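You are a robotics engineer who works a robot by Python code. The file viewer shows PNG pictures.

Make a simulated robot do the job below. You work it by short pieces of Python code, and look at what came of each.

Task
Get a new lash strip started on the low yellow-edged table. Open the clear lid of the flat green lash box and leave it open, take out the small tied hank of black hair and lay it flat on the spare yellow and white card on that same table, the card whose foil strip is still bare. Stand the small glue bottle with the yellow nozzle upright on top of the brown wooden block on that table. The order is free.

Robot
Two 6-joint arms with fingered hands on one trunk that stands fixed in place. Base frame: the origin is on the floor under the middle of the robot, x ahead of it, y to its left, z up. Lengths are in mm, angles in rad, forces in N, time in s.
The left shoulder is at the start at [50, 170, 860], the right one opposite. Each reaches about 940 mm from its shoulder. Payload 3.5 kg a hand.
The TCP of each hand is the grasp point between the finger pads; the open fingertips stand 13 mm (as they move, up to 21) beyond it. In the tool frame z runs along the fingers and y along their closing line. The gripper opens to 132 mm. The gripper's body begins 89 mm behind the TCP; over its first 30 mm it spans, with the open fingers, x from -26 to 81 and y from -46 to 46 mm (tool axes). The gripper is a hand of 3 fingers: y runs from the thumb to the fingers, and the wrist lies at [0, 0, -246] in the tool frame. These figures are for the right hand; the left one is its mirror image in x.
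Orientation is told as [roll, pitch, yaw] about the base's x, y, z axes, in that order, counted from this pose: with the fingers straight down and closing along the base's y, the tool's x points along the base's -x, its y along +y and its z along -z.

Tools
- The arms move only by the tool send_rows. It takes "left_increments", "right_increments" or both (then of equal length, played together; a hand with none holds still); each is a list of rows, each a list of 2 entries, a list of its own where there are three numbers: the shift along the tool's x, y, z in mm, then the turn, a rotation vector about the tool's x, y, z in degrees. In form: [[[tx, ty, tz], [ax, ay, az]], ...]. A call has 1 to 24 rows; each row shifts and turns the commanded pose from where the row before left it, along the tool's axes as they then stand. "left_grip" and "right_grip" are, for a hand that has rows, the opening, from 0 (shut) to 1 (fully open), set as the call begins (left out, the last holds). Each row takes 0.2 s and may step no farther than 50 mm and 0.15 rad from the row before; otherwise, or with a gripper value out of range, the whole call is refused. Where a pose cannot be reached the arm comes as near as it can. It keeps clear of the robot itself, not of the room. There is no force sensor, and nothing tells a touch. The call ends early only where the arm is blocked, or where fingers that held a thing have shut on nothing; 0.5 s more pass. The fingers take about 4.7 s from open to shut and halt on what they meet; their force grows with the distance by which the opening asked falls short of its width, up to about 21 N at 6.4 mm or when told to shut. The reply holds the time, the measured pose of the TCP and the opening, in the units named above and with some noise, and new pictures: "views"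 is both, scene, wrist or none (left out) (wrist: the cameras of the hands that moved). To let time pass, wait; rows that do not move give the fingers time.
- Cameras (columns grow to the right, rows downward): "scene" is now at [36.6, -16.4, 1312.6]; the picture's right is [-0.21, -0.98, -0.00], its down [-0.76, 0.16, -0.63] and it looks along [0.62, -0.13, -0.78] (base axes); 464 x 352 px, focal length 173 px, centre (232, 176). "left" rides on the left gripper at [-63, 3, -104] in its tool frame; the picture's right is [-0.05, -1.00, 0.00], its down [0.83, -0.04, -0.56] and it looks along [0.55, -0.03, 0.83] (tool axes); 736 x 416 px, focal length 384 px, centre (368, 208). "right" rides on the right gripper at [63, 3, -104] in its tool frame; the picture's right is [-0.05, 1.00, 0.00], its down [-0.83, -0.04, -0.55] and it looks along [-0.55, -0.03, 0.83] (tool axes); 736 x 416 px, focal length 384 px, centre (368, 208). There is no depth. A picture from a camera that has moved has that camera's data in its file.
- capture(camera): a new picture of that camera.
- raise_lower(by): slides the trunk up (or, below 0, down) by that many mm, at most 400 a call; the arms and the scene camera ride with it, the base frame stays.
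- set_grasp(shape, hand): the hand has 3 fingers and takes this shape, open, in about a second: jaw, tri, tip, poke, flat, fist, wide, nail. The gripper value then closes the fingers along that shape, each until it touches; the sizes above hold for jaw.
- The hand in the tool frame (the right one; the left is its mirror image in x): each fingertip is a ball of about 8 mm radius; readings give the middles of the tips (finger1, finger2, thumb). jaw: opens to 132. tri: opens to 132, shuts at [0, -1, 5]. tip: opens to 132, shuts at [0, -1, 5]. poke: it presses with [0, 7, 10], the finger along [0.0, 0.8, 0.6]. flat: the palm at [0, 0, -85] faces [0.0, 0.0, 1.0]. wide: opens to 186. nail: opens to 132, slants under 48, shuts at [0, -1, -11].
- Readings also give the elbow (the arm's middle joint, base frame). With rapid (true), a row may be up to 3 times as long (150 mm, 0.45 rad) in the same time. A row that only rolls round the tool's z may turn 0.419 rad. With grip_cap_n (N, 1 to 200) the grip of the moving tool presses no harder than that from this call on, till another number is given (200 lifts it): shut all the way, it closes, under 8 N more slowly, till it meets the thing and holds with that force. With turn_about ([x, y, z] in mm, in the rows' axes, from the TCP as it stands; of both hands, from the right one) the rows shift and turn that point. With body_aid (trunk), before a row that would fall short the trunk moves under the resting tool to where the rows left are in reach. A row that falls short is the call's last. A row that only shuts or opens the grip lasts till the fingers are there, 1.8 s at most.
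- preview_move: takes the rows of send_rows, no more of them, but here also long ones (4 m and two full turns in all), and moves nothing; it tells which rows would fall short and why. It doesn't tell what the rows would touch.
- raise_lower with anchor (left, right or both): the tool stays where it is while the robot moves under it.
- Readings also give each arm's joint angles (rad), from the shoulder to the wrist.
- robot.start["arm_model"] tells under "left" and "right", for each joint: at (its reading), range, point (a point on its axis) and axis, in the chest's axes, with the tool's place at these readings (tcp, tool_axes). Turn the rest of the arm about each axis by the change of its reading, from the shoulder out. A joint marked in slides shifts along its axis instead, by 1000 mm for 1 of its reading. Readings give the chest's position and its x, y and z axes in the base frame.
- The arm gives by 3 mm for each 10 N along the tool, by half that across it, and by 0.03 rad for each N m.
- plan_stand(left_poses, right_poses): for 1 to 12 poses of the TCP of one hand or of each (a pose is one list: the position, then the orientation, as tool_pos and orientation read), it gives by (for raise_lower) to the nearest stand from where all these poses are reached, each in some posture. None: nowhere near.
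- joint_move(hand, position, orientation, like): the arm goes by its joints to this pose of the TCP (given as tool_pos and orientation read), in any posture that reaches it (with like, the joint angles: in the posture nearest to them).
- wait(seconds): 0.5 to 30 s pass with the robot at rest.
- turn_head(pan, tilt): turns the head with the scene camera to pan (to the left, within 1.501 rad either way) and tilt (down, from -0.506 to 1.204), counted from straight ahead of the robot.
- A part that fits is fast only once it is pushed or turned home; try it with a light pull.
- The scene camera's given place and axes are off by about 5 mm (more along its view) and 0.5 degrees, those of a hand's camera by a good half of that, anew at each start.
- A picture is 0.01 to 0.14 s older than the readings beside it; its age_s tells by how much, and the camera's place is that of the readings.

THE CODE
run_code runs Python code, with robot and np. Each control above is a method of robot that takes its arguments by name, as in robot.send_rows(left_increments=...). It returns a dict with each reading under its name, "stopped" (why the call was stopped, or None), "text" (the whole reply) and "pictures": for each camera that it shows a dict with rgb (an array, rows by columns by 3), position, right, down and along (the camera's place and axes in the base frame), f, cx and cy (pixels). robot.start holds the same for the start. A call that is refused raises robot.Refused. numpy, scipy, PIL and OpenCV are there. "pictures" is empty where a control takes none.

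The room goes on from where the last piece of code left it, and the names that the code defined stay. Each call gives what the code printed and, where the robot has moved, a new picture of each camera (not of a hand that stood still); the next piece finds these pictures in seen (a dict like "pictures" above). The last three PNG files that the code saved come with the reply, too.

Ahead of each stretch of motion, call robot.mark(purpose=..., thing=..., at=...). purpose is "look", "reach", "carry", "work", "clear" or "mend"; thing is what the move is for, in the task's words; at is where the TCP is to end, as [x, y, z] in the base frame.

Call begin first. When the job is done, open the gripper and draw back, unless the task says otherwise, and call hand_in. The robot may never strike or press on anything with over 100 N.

Request:
begin()

```text
The code runs in /workdir/runs/start0.
time_s: 0.0
left_tool_pos: [534.7, 161.0, 484.9]
left_orientation: [-0.001, -0.001, -0.001]
left_width: 131.9
left_shape: jaw
left_fingertips: [[-11.4, 74.8, 5.6], [12.7, 74.3, 5.2], [-0.3, -74.8, 3.9]]
left_joint angles: [-0.019, 1.312, 0.0, 0.082, 0.0, -1.312, 1.59]
left_elbow: [440.3, 161.9, 757.8]
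right_tool_pos: [450.9, -267.8, 515.2]
right_orientation: [0.001, 0.002, -0.002]
right_width: 132.0
right_shape: jaw
right_fingertips: [[12.0, 74.0, 4.8], [-12.0, 74.6, 5.2], [0.5, -74.6, 3.7]]
right_joint angles: [0.239, 1.339, 0.0, 0.003, 0.0, -1.342, -1.81]
right_elbow: [354.5, -242.6, 784.5]
trunk travel left (down, up): [-345.0, 365.0]
chest position: [-0.6, -1.9, 860.0]
chest axes: [[1.0, 0.0, 0.0], [0.0, 1.0, 0.0001], [0.0, -0.0001, 1.0]]
head pan, tilt: [-0.209, 0.89]
at 0 s; pictures: scene, right, left
```

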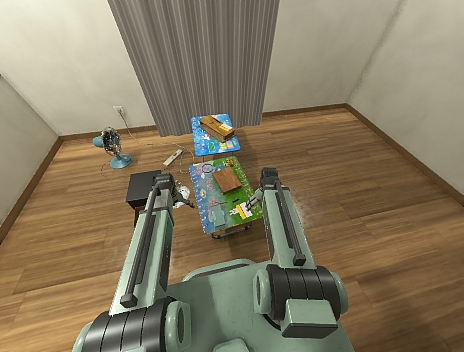

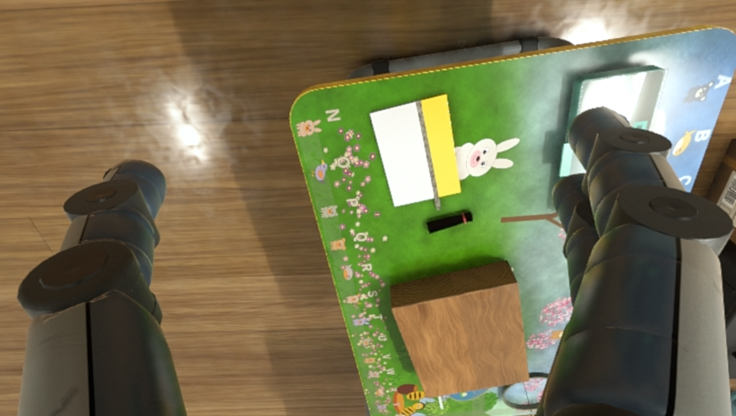

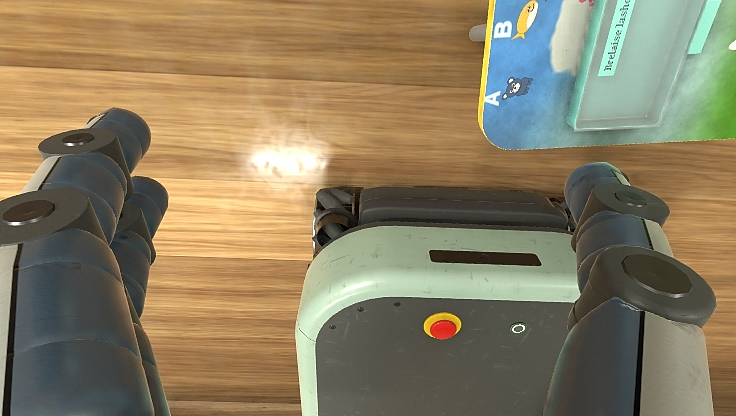

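```python
from PIL import Image
import cv2, json
st=robot.start
print(st.keys())
for k,p in st['pictures'].items():
    print(k,{a:b for a,b in p.items() if a!='rgb'})
def save(rgb,name,crop=None,s=1):
    im=Image.fromarray(np.asarray(rgb).astype('uint8'))
    if crop: im=im.crop(crop)
    im=im.resize((int(im.width*s),int(im.height*s)),Image.BICUBIC)
    im.save(name)
save(st['pictures']['scene']['rgb'],'a.png',(160,100,300,250),7)
save(st['pictures']['right']['rgb'],'b.png',None,2)
save(st['pictures']['left']['rgb'],'c.png',None,2)
print(st['arm_model'])
print(st['text'])
```

```text
dict_keys(['stopped', 'text', 'time_s', 'left_tool_pos', 'left_orientation', 'left_width', 'left_shape', 'left_fingertips', 'left_joint angles', 'left_elbow', 'right_tool_pos', 'right_orientation', 'right_width', 'right_shape', 'right_fingertips', 'right_joint angles', 'right_elbow', 'trunk travel left (down, up)', 'chest position', 'chest axes', 'head pan, tilt', 'pictures', 'arm_model'])
scene {'position': array([  36.6,  -16.4, 1312.6]), 'right': array([-2.080e-01, -9.781e-01, -1.000e-04]), 'down': array([-0.7604,  0.1618, -0.6289]), 'along': array([ 0.6152, -0.1308, -0.7775]), 'f': 173.0, 'cx': 232.0, 'cy': 176.0, 'age_s': 0.036}
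right {'position': array([ 386.1, -263.1,  620.4]), 'right': array([0.0539, 0.9986, 0.001 ]), 'down': array([ 0.8315, -0.0455,  0.5536]), 'along': array([ 0.5529, -0.029 , -0.8328]), 'f': 384.0, 'cx': 368.0, 'cy': 208.0, 'age_s': 0.028}
left {'position': array([598.2, 164.4, 588.4]), 'right': array([ 5.310e-02, -9.986e-01, -5.000e-04]), 'down': array([-0.8299, -0.0445,  0.5562]), 'along': array([-0.5554, -0.0291, -0.831 ]), 'f': 384.0, 'cx': 368.0, 'cy': 208.0, 'age_s': 0.018}
{'left': {'at': [-0.0185, 1.31179, 0.00017, 0.08203, 0.0, -1.31179, 1.5893], 'range': [[-1.8675, 1.8675], [0.66323, 2.40855], [0.0, 0.0], [0.0, 0.27925], [-2.86234, 2.86234], [-2.00713, 2.00713], [-3.00197, 3.00197]], 'point': [[50.0, 170.1, -129.3], [50.0, 170.1, 0.7], [339.9, 164.7, -76.2], [438.6, 162.9, -102.3], [438.6, 162.9, -102.3], [535.2, 161.1, -127.9], [535.2, 161.1, -192.9]], 'axis': [[0.0, 0.0001, 1.0], [-0.0185, -0.9998, 0.0001], [0.0, 0.0, 0.0], [0.9665, -0.0179, -0.2561], [-0.9665, 0.0179, 0.2561], [-0.0185, -0.9998, 0.0001], [0.0, 0.0001, 1.0]], 'slides': [False, False, False, True, False, False, False], 'tcp': [535.2, 161.1, -374.2], 'tool_axes': [[-1.0, 0.0, 0.0], [0.0, 1.0, -0.0001], [0.0, -0.0001, -1.0]]}, 'right': {'at': [0.23963, 1.33884, 0.0, 0.00401, 0.0, -1.34146, -1.81043], 'range': [[-1.8675, 1.8675], [0.66323, 2.40855], [0.0, 0.0], [0.0, 0.27925], [-2.86234, 2.86234], [-2.00713, 2.00713], [-3.00197, 3.00197]], 'point': [[50.0, -169.9, -129.3], [50.0, -169.9, 0.7], [333.6, -239.2, -68.2], [356.3, -244.7, -73.7], [356.3, -244.7, -73.7], [450.8, -267.8, -96.7], [450.7, -267.8, -161.7]], 'axis': [[0.0, -0.0001, -1.0], [-0.2373, -0.9714, 0.0001], [0.0, 0.0, 0.0], [0.9454, -0.231, -0.2298], [0.9454, -0.231, -0.2298], [-0.2373, -0.9714, 0.0002], [-0.0025, 0.0004, -1.0]], 'slides':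 [False, False, False, True, False, False, False], 'tcp': [450.2, -267.7, -343.1], 'tool_axes': [[-1.0, 0.0, 0.0025], [0.0, 1.0, 0.0004], [-0.0025, 0.0004, -1.0]]}}
time_s: 0.0
left_tool_pos: [534.7, 161.0, 484.9]
left_orientation: [-0.001, -0.001, -0.001]
left_width: 131.9
left_shape: jaw
left_fingertips: [[-11.4, 74.8, 5.6], [12.7, 74.3, 5.2], [-0.3, -74.8, 3.9]]
left_joint angles: [-0.019, 1.312, 0.0, 0.082, 0.0, -1.312, 1.59]
left_elbow: [440.3, 161.9, 757.8]
right_tool_pos: [450.9, -267.8, 515.2]
right_orientation: [0.001, 0.002, -0.002]
right_width: 132.0
right_shape: jaw
right_fingertips: [[12.0, 74.0, 4.8], [-12.0, 74.6, 5.2], [0.5, -74.6, 3.7]]
right_joint angles: [0.239, 1.339, 0.0, 0.003, 0.0, -1.342, -1.81]
right_elbow: [354.5, -242.6, 784.5]
trunk travel left (down, up): [-345.0, 365.0]
chest position: [-0.6, -1.9, 860.0]
chest axes: [[1.0, 0.0, 0.0], [0.0, 1.0, 0.0001], [0.0, -0.0001, 1.0]]
head pan, tilt: [-0.209, 0.89]
at 0 s; pictures: a.png, b.png, c.png
```

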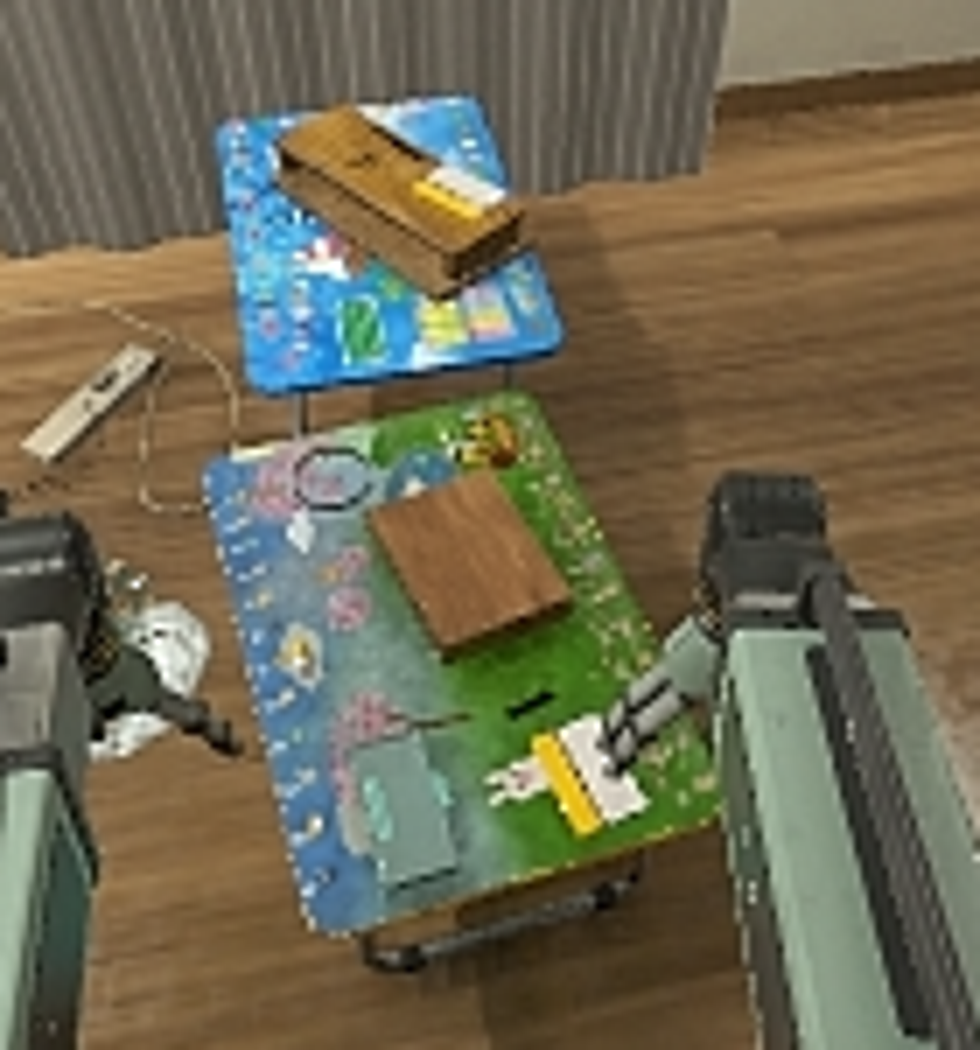

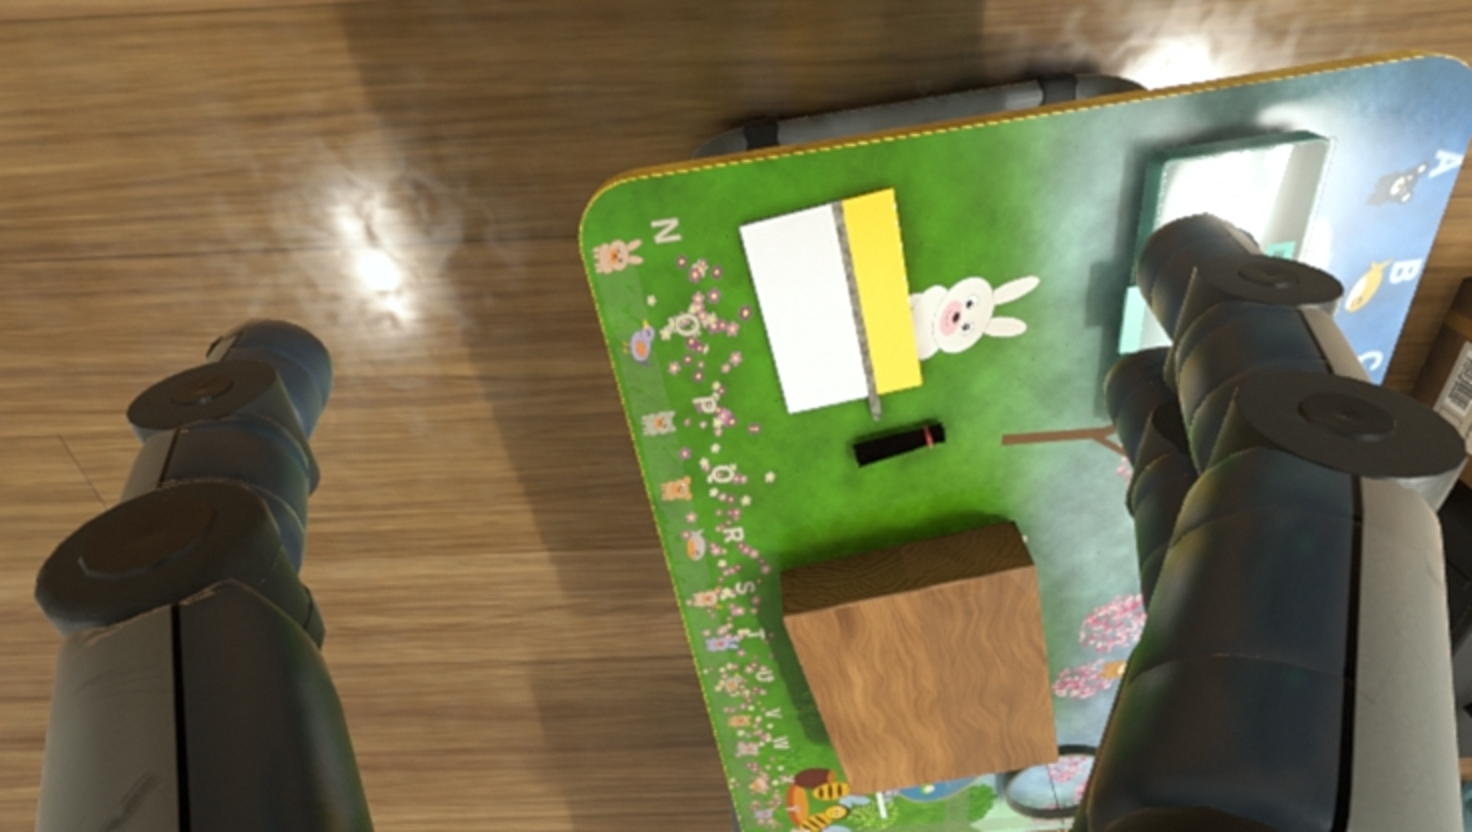

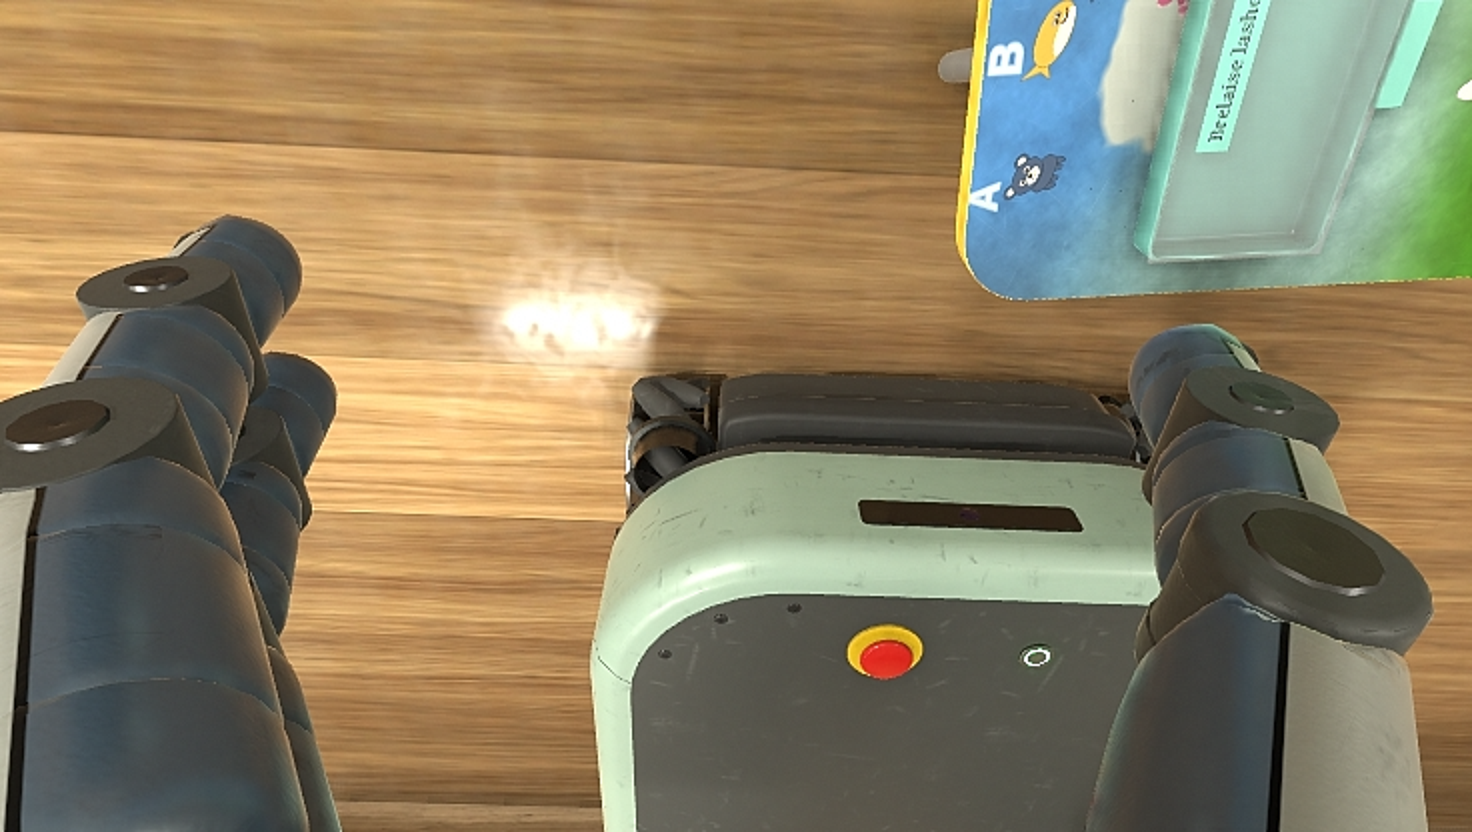

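```python
ims=[robot.capture(camera='scene') for i in range(8)]
print(ims[0].keys())
sc=np.mean([i['pictures']['scene']['rgb'].astype(float) for i in ims],0)
save(sc,'a.png',None,3)
save(sc,'b.png',(110,140,220,240),10)
save(sc,'c.png',(180,145,280,245),10)
```

```text
dict_keys(['stopped', 'text', 'taken', 'pictures'])
at 0 s; pictures: a.png, b.png, c.png
```

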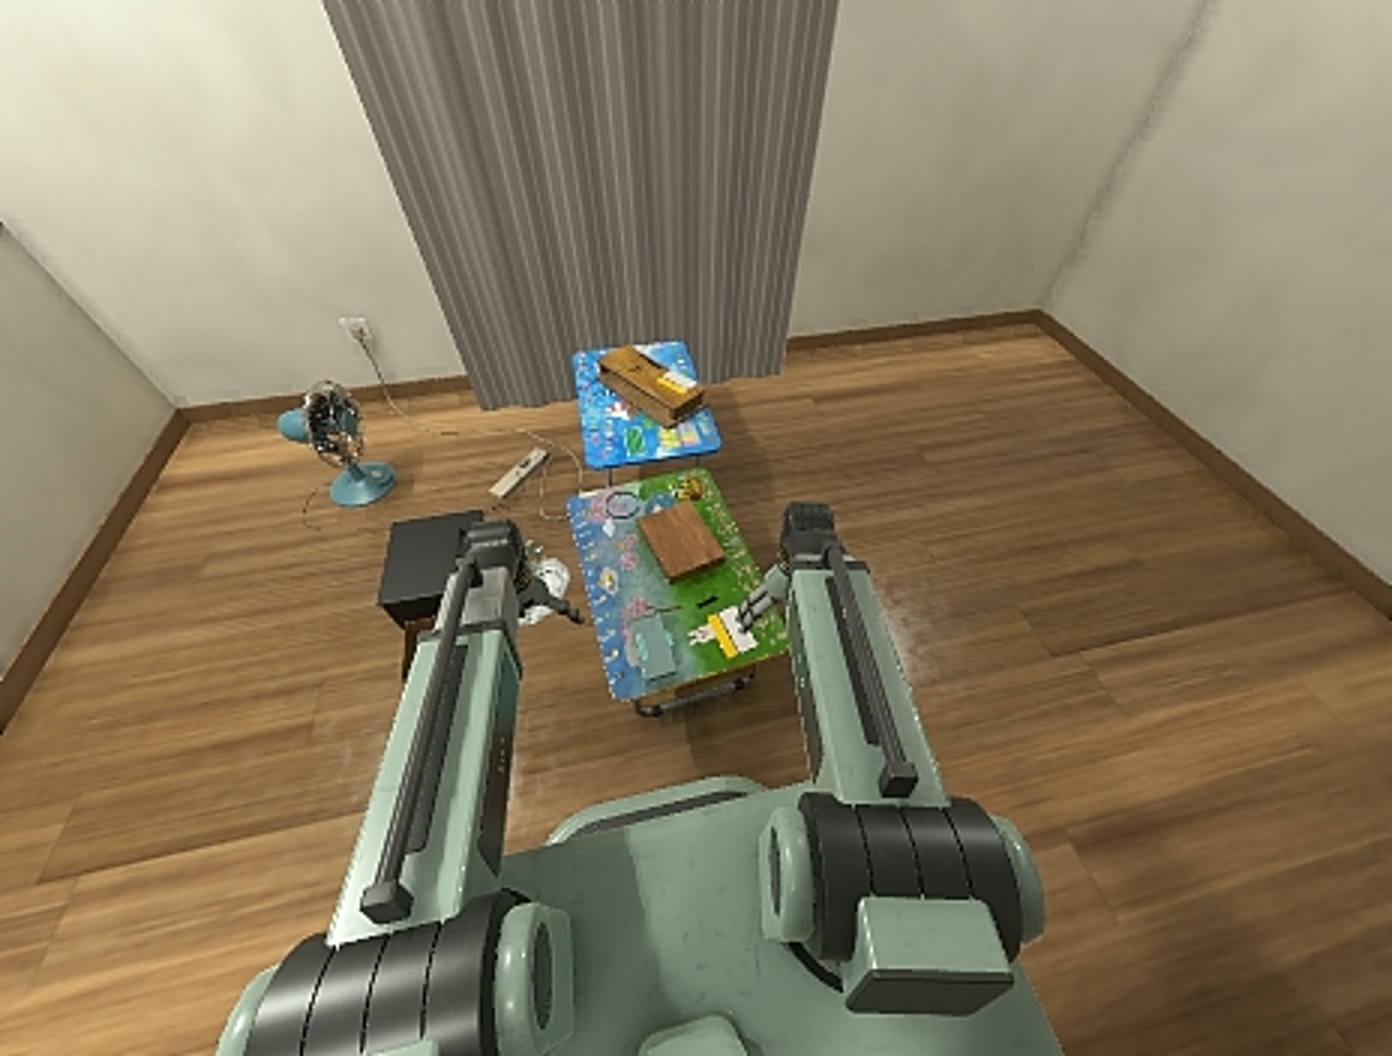

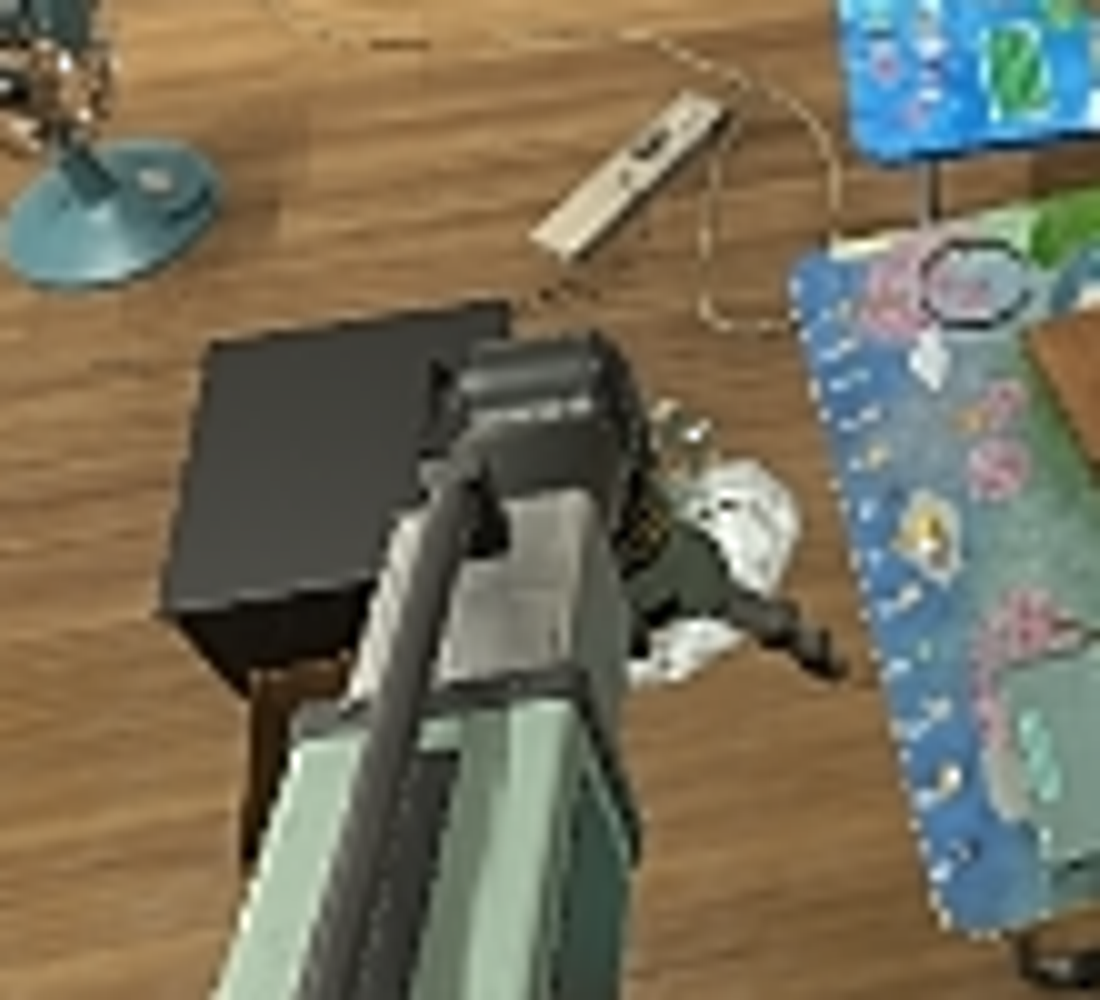

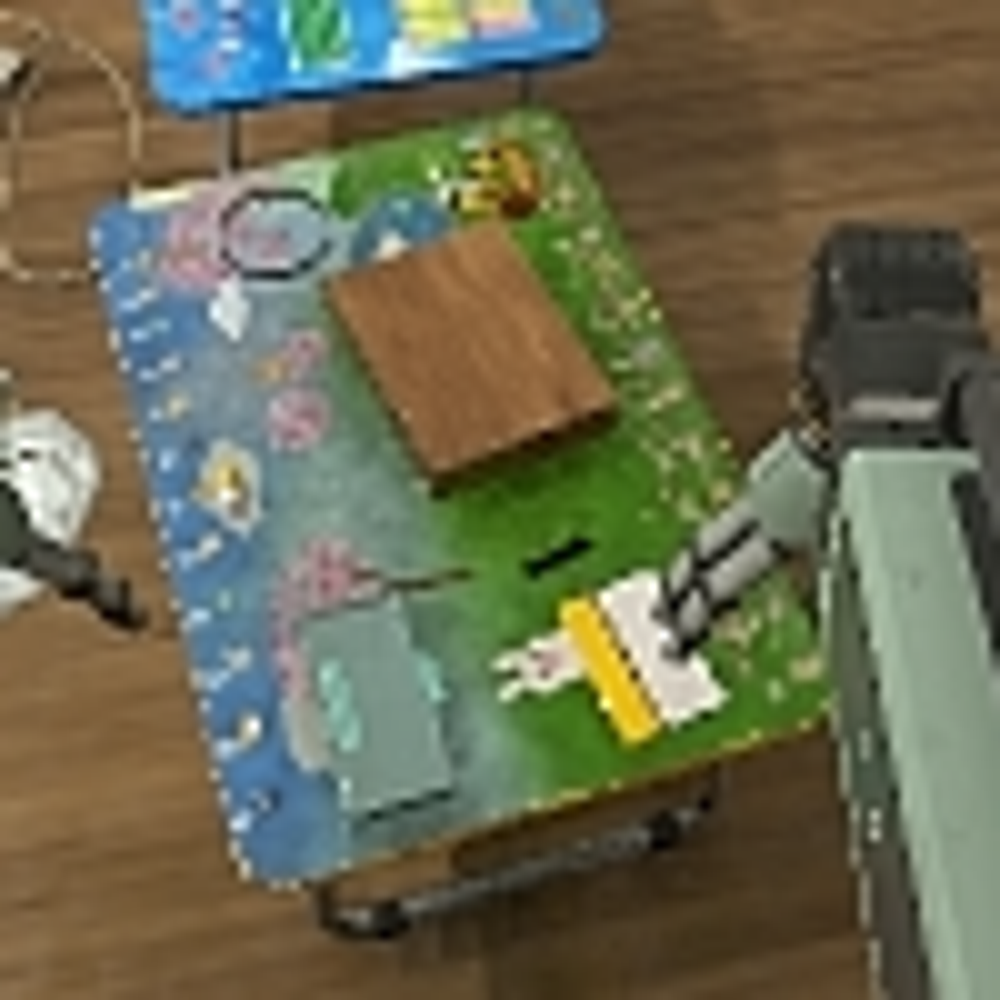

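```python
from scipy.spatial.transform import Rotation as Rot
def ray(p,u,v):
    d=np.array(p['along'])+np.array(p['right'])*(u-p['cx'])/p['f']+np.array(p['down'])*(v-p['cy'])/p['f']
    return np.array(p['position'],float),d/np.linalg.norm(d)
def onz(p,u,v,z):
    o,d=ray(p,u,v); return o+d*(z-o[2])/d[2]
def tri(*obs):
    A=np.zeros((3,3));b=np.zeros(3);rs=[]
    for p,u,v in obs:
        o,d=ray(p,u,v);M=np.eye(3)-np.outer(d,d);A+=M;b+=M@o;rs.append((o,M))
    x=np.linalg.solve(A,b)
    return x.round(1),[round(float(np.linalg.norm(M@(x-o))),1) for o,M in rs]
def proj(p,X):
    d=np.array(X,float)-p['position'];z=d@p['along']
    return np.array([p['cx']+p['f']*(d@p['right'])/z,p['cy']+p['f']*(d@p['down'])/z])
def avgcap(cam,n=6):
    ims=[robot.capture(camera=cam)['pictures'][cam] for i in range(n)]
    p=dict(ims[0]);p['rgb']=np.mean([i['rgb'].astype(float) for i in ims],0)
    for k in ('position','right','down','along'): p[k]=np.mean([i[k] for i in ims],0)
    return p
S0=avgcap('scene');R0=avgcap('right');L0=avgcap('left')
print(tri((R0,699,92.5),(L0,517.5,89)))
print(tri((R0,702.5,136),(L0,503,29)))
print(tri((R0,699,92.5),(L0,517.5,89),(S0,206,225)))
print(tri((R0,446.5,94),(S0,243,219.6)))
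print(tri((R0,450,222),(S0,235.8,200.6)))
save(R0['rgb'],'a.png',(520,30,736,230),5)
save(L0['rgb'],'b.png',(520,0,736,160),6)
save(R0['rgb'],'c.png',(350,80,550,280),5)
```

```text
(array([509.5,  35.4, 267.9]), [0.1, 0.1])
(array([554. ,  58.2, 266.4]), [0.1, 0.1])
(array([509.7,  42. , 266.6]), [4.3, 6.6, 9.6])
(array([ 507.3, -191. ,  239. ]), [0.1, 0.1])
(array([ 660.7, -177.3,  241. ]), [2.7, 2.7])
at 0 s; pictures: a.png, b.png, c.png
```

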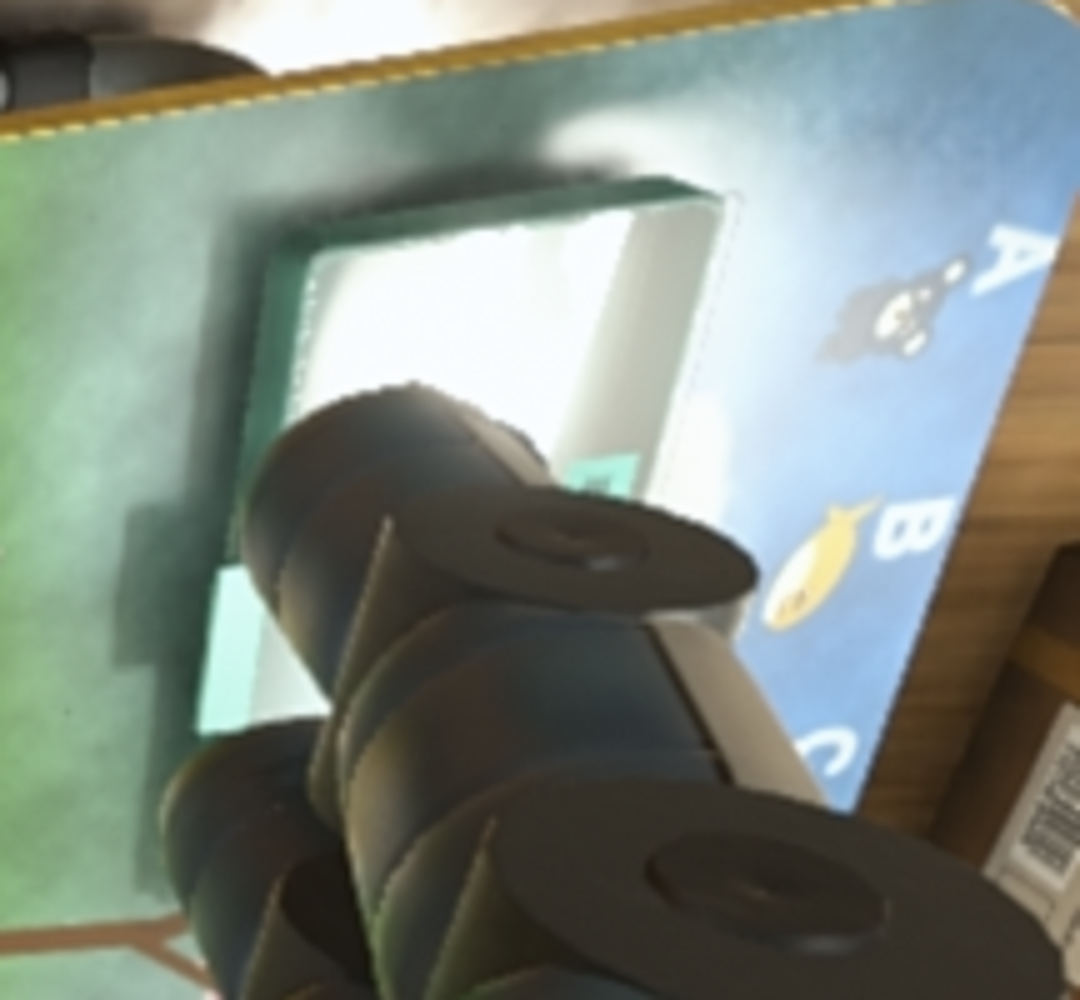

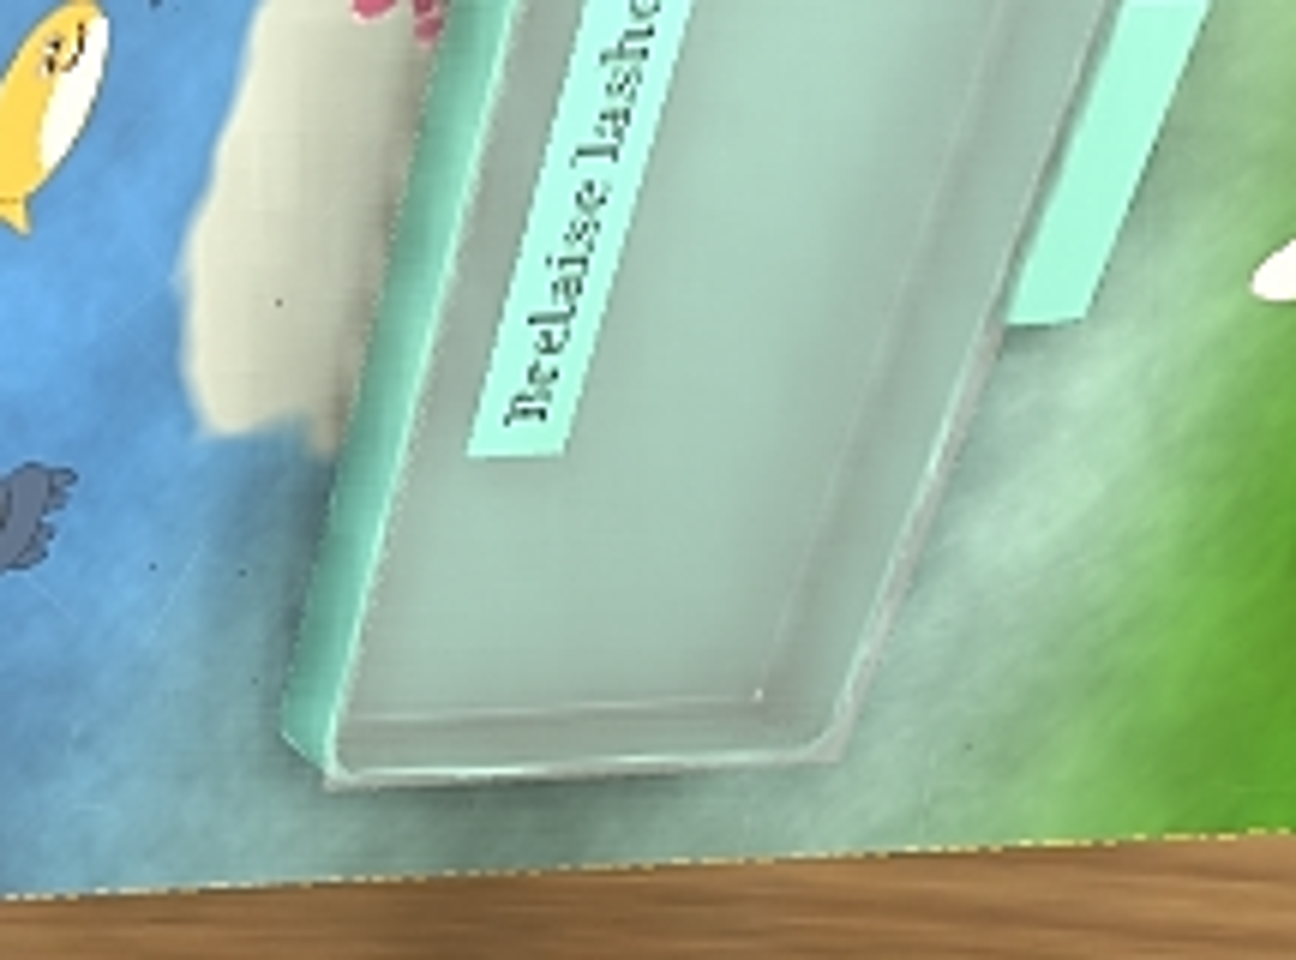

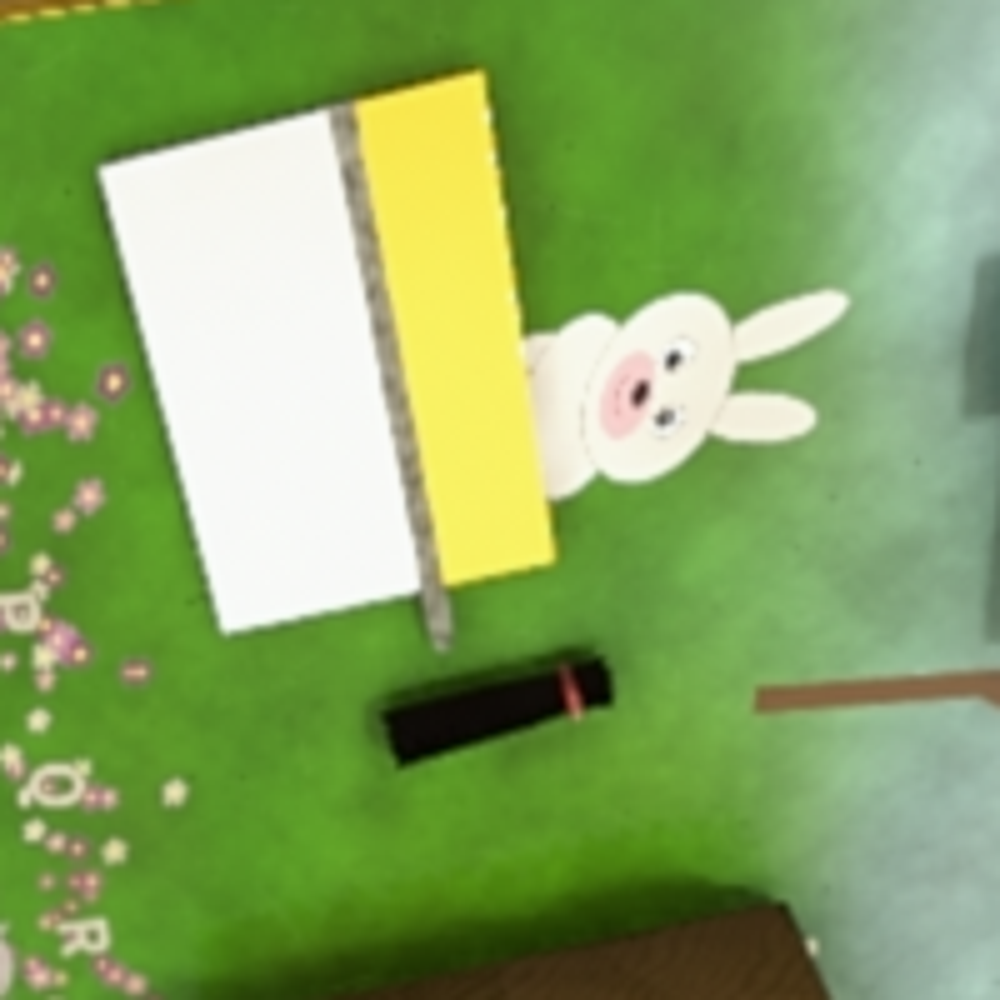

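```python
print('lid near-left',tri((L0,574.7,131.3),(R0,667.6,68)))
print('lid near-right',tri((L0,660,127),(R0,582.4,81)))
print('tab near outer',tri((L0,700.8,53),(R0,563.6,143.6)))
print('label',tri((L0,520+467/6,457/6),(R0,648,121)),tri((L0,520+563/6,455/6),(R0,634.4,122.4)))
print('box bottom near-left',tri((L0,567,123),(R0,520+668/5,30+176/5)))
print('ear',tri((L0,520+1253/6,288/6),(R0,350+848/5,80+300/5)))
ZT=267
print('tab far outer',onz(R0,559.4,177,292))
print('tab near inner',onz(L0,687.5,54.2,292))
print('box bottom nr',onz(R0,520+275/5,30+240/5,ZT))
for u,v in [(100,167),(483,70),(556,560),(224,634)]: print('card',onz(R0,350+u/5,80+v/5,ZT).round(1))
for u,v in [(385,715),(400,768),(607,658),(613,703)]: print('hank',onz(R0,350+u/5,80+v/5,ZT+5).round(1))
print('block bottom',onz(R0,390,286,ZT),onz(R0,507,260,ZT))
for z in (300,310,320,330): print(z,[onz(R0,u/2,v/2,z).round(0) for u,v in [(783,615),(1035,566),(1058,762),(850,794)]])
print('bottle?',onz(S0,203,194,ZT+10), onz(S0,206,225,ZT))
for u,v in [(300,622),(402,597),(452,790),(355,820)]: print('box scene',onz(S0,180+u/10,145+v/10,292).round(0))
```

```text
lid near-left (array([481.3, -14.8, 285.1]), [0.7, 0.7])
lid near-right (array([488.7, -84.1, 285.2]), [1.0, 1.0])
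tab near outer (array([547.1, -86.8, 285. ]), [1.2, 1.2])
label (array([527.3, -15.9, 286.6]), [0.5, 0.5]) (array([528.1, -28. , 286.7]), [0.6, 0.6])
box bottom near-left (array([482.6, -15.5, 268.4]), [0.3, 0.3])
ear (array([ 549.1, -121.7,  267.2]), [1.0, 1.0])
tab far outer [578.06363137 -86.19967789 292.        ]
tab near inner [547.92015527 -72.38110259 292.        ]
box bottom nr [490.23279897 -81.24543281 267.        ]
card [ 513.1 -267.7  267. ]
card [ 498.5 -196.1  267. ]
card [ 605.6 -174.2  267. ]
card [ 620.7 -245.8  267. ]
hank [ 641.1 -210.4  272. ]
hank [ 656.3 -206.5  272. ]
hank [ 628.3 -162.3  272. ]
hank [ 640.6 -159.8  272. ]
block bottom [ 741.75384935 -253.79303321  267.        ] [ 705.69281869 -110.85888266  267.        ]
300 [array([ 745., -254.,  300.]), array([ 712., -108.,  300.]), array([908., -60., 300.]), array([ 941., -208.,  300.])]
310 [array([ 734., -254.,  310.]), array([ 702., -113.,  310.]), array([892., -67., 310.]), array([ 924., -209.,  310.])]
320 [array([ 722., -254.,  320.]), array([ 691., -118.,  320.]), array([876., -73., 320.]), array([ 906., -211.,  320.])]
330 [array([ 711., -255.,  330.]), array([ 681., -122.,  330.]), array([859., -79., 330.]), array([ 889., -213.,  330.])]
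bottle? [738.06345916  45.02165695 277.        ] [508.28089232  51.46618905 267.        ]
box scene [615.  10. 292.]
box scene [619. -60. 292.]
box scene [479. -67. 292.]
box scene [472.  -6. 292.]
at 0 s; pictures: none, as the robot has not moved
```

```python
RB=np.diag([-1.,1,-1])
def Rof(rpy): return Rot.from_euler('xyz',rpy).as_matrix()@RB
def rpyof(R): return Rot.from_matrix(R@RB.T).as_euler('xyz')
last=dict(st)
def upd(r):
    for k,v in r.items():
        if k!='pictures': last[k]=v
    return r
def cur(h): return np.array(last[h+'_tool_pos'],float),Rof(last[h+'_orientation'])
cmd={h:cur(h) for h in ('left','right')}
def rows_from(p,R,poses):
    rows=[]
    for q,Q in poses:
        rows.append([(R.T@(q-p)).tolist(),np.degrees(Rot.from_matrix(R.T@Q).as_rotvec()).tolist()]);p,R=q,Q
    return rows
from scipy.spatial.transform import Slerp
def ease(n):
    t=np.arange(1,n+1)/n
    return 0.35*t+0.65*(0.5-0.5*np.cos(np.pi*t))
def bez(P,t):
    P=[np.array(p,float) for p in P]
    while len(P)>1: P=[a*(1-t)+b*t for a,b in zip(P[:-1],P[1:])]
    return P[0]
def path(p,R,q,Q,via=(),step=30,astep=0.1,n=None):
    P=[p,*via,q];ts=np.linspace(0,1,201);pts=np.array([bez(P,t) for t in ts])
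    s=np.r_[0,np.cumsum(np.linalg.norm(np.diff(pts,axis=0),axis=1))]
    ang=Rot.from_matrix(R.T@Q).magnitude()
    if n is None: n=max(1,int(np.ceil(max(s[-1]/step,ang/astep))))
    sl=Slerp([0,1],Rot.from_matrix([R,Q]))
    return [(bez(P,np.interp(e*s[-1],s,ts)) if s[-1]>1e-6 else np.array(q,float),sl(min(e,1)).as_matrix()) for e in ease(n)]
def show(r,h):
    print(h,'t',r.get('time_s'),'stopped',r['stopped'],'pos',r[h+'_tool_pos'],'ori',r[h+'_orientation'],'w',r[h+'_width'],'tips',r[h+'_fingertips'],'chest',r['chest position'])
def run(h,poses,grip=None,**kw):
    rows=rows_from(*cmd[h],poses)
    a={h+'_increments':rows}
    if grip is not None: a[h+'_grip']=grip
    r=upd(robot.send_rows(**a,**kw))
    cmd[h]=poses[-1] if r['stopped'] is None else cur(h)
    show(r,h);print('  cmd',np.round(cmd[h][0],1),rpyof(cmd[h][1]).round(3))
    if r['stopped']: print(r['text'])
    return r
def prev(h,poses):
    r=robot.preview_move(**{h+'_increments':rows_from(*cmd[h],poses)});print(r['text']);return r
def tips(h):
    p,R=cur(h);return np.array([p+R@np.array(t) for t in last[h+'_fingertips']])
yb=np.radians(6.5);el=np.array([np.cos(yb),np.sin(yb),0]);ew=np.array([-np.sin(yb),np.cos(yb),0]);ez=np.array([0,0,1.])
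Rl=Rof([np.radians(15),0,yb]);print(Rl)
tabc=np.array([565,-84.6,285.])
q=tabc-ew*30+ez*45
ps=path(*cmd['right'],q,Rl,via=[q+np.array([-20,-40,90])])
prev('right',ps)
robot.mark(purpose='reach',thing='clear lid of the green lash box',at=q.tolist())
r=upd(robot.set_grasp(shape='poke',hand='right'));show(r,'right')
r=run('right',ps)
R1=avgcap('right');L1=avgcap('left')
save(R1['rgb'],'a.png',None,2);save(L1['rgb'],'b.png',(436,0,736,200),4)
```

```text
[[-9.93571856e-01 -1.09345908e-01 -2.92991477e-02]
 [-1.13203214e-01  9.59716716e-01  2.57155319e-01]
 [-3.46944695e-18  2.58819045e-01 -9.65925826e-01]]
every row is in reach
right fingertips at the last pose, as now bent (base frame): [[547.0, -43.0, 345.0], [571.0, -41.0, 345.0], [575.0, -185.0, 308.0]]
right t 1.6 stopped None pos [450.9, -267.8, 515.5] ori [0.001, 0.002, -0.002] w 0.1 tips [[12.0, 17.5, -18.3], [-11.7, 16.6, -18.2], [0.8, 24.5, -14.8]] chest [-0.6, -1.9, 860.0]
right t 5.2 stopped None pos [566.0, -115.9, 331.1] ori [0.261, 0.003, 0.119] w 0.1 tips [[12.2, 18.9, -21.0], [-12.3, 18.0, -21.1], [-0.4, 26.2, -19.6]] chest [-0.5, -1.8, 860.0]
  cmd [ 568.4 -114.4  330. ] [0.262 0.    0.113]
at 5 s; pictures: scene, right, a.png, b.png
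```

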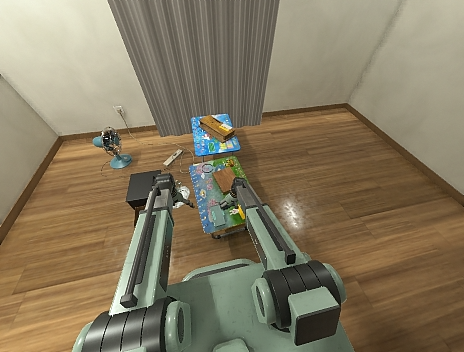

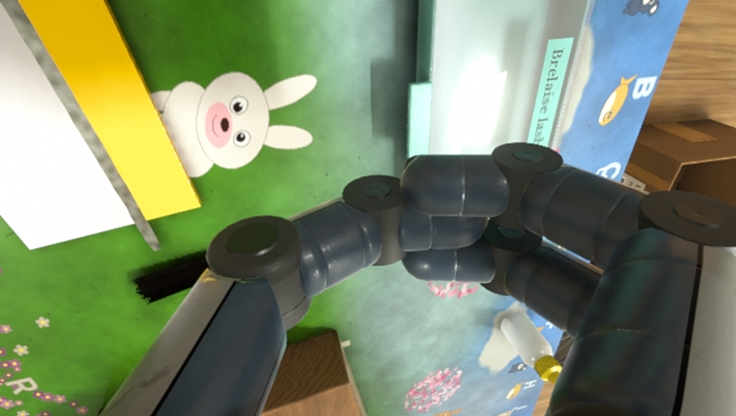

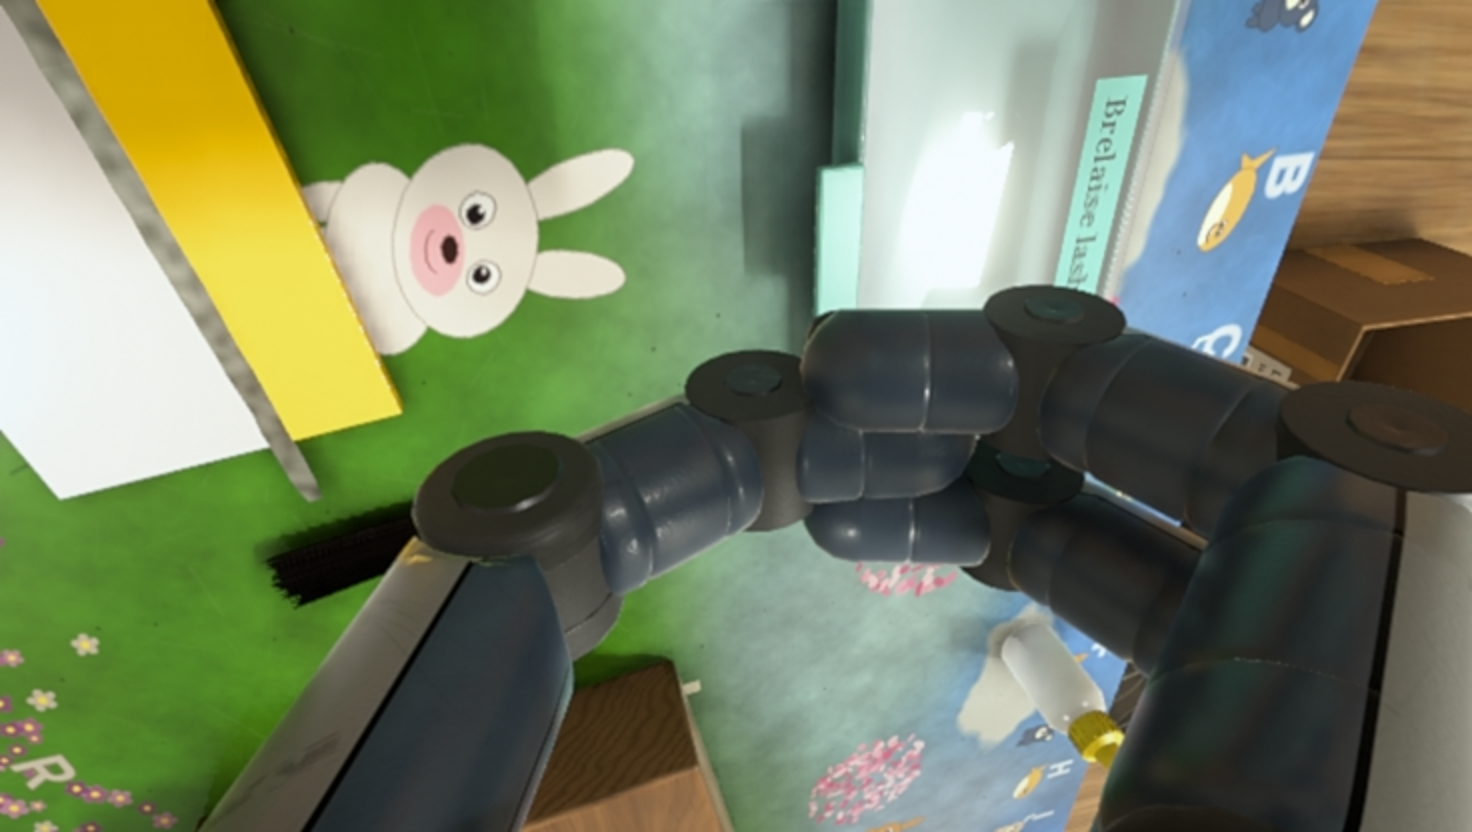

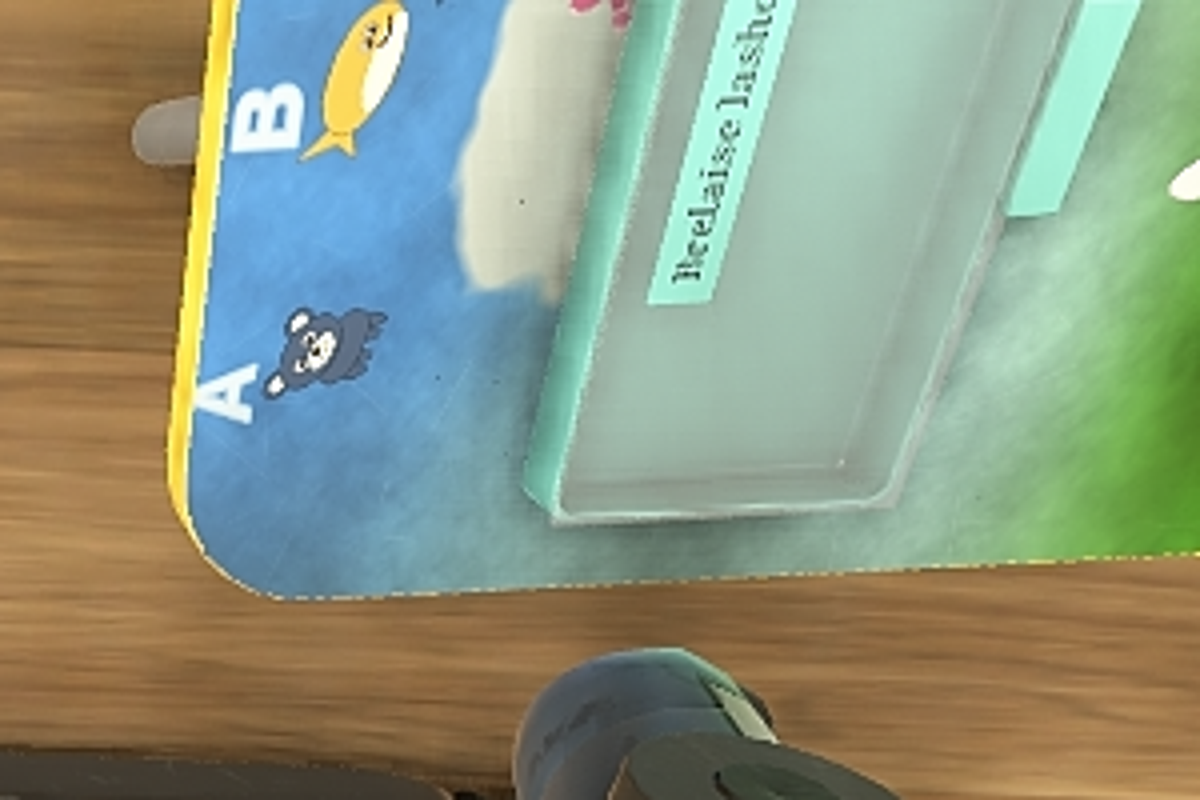

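```python
print(r['text'])
p,R=cur('right')
print({k:v for k,v in R1.items() if k!='rgb'})
print(R.T@(R1['position']-p))
im=R1['rgb'].astype('uint8').copy()
im=cv2.resize(im,None,fx=2,fy=2,interpolation=cv2.INTER_CUBIC)
for t in list(last['right_fingertips'])+[[0,7,10],[0,0,0]]:
    X=p+R@np.array(t);uv=proj(R1,X)*2;d=(X-R1['position'])@R1['along']
    cv2.circle(im,tuple(int(a) for a in uv),int(8*768/d) if t[2]<-1 else 3,(255,0,0),1)
Image.fromarray(im).save('a.png')
def ontoolx(P,h,u,v,x):
    p,R=cur(h);o,d=ray(P,u,v);o=R.T@(o-p);d=R.T@d
    return (o+d*(x-o[0])/d[0]).round(1)
print('thumb dip',ontoolx(R1,'right',752/2,380/2,9),'pip',ontoolx(R1,'right',507/2,475/2,11))
print('f1 dip',ontoolx(R1,'right',1052/2,310/2,21),'pip',ontoolx(R1,'right',1395/2,425/2,23))
```

```text
time_s: 5.2
left_tool_pos: [534.8, 161.0, 485.2]
left_orientation: [-0.001, -0.001, -0.001]
left_width: 131.9
left_shape: jaw
left_fingertips: [[-11.4, 74.8, 5.6], [12.7, 74.3, 5.2], [-0.3, -74.8, 3.9]]
left_joint angles: [-0.019, 1.312, 0.0, 0.082, 0.0, -1.312, 1.59]
left_elbow: [438.2, 162.0, 758.5]
right_tool_pos: [566.0, -115.9, 331.1]
right_orientation: [0.261, 0.003, 0.119]
right_width: 0.1
right_shape: poke
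right_fingertips: [[12.2, 18.9, -21.0], [-12.3, 18.0, -21.1], [-0.4, 26.2, -19.6]]
right_joint angles: [0.016, 1.065, 0.0, 0.18, 0.288, -1.119, -1.84]
right_elbow: [486.9, -176.8, 619.0]
right joints allow a turn about the tool's z of: [4.712, -1.047]
trunk travel left (down, up): [-345.0, 365.0]
chest position: [-0.5, -1.8, 860.0]
chest axes: [[1.0, 0.0, -0.0001], [0.0, 1.0, 0.0], [0.0001, 0.0, 1.0]]
head pan, tilt: [-0.209, 0.89]
{'position': array([ 506.4, -144.9,  431.6]), 'right': array([-0.0598,  0.9646,  0.2567]), 'down': array([ 0.847 , -0.0871,  0.5245]), 'along': array([ 0.5283,  0.2487, -0.8118]), 'f': 384.0, 'cx': 368.0, 'cy': 208.0, 'age_s': 0.031}
[  62.92257854    4.90145332 -102.51894881]
thumb dip [  9.    4.1 -13.5] pip [ 11.  -23.7 -34.9]
f1 dip [ 21.   39.7 -20.6] pip [ 23.   58.7 -48.8]
at 5 s; pictures: a.png
```

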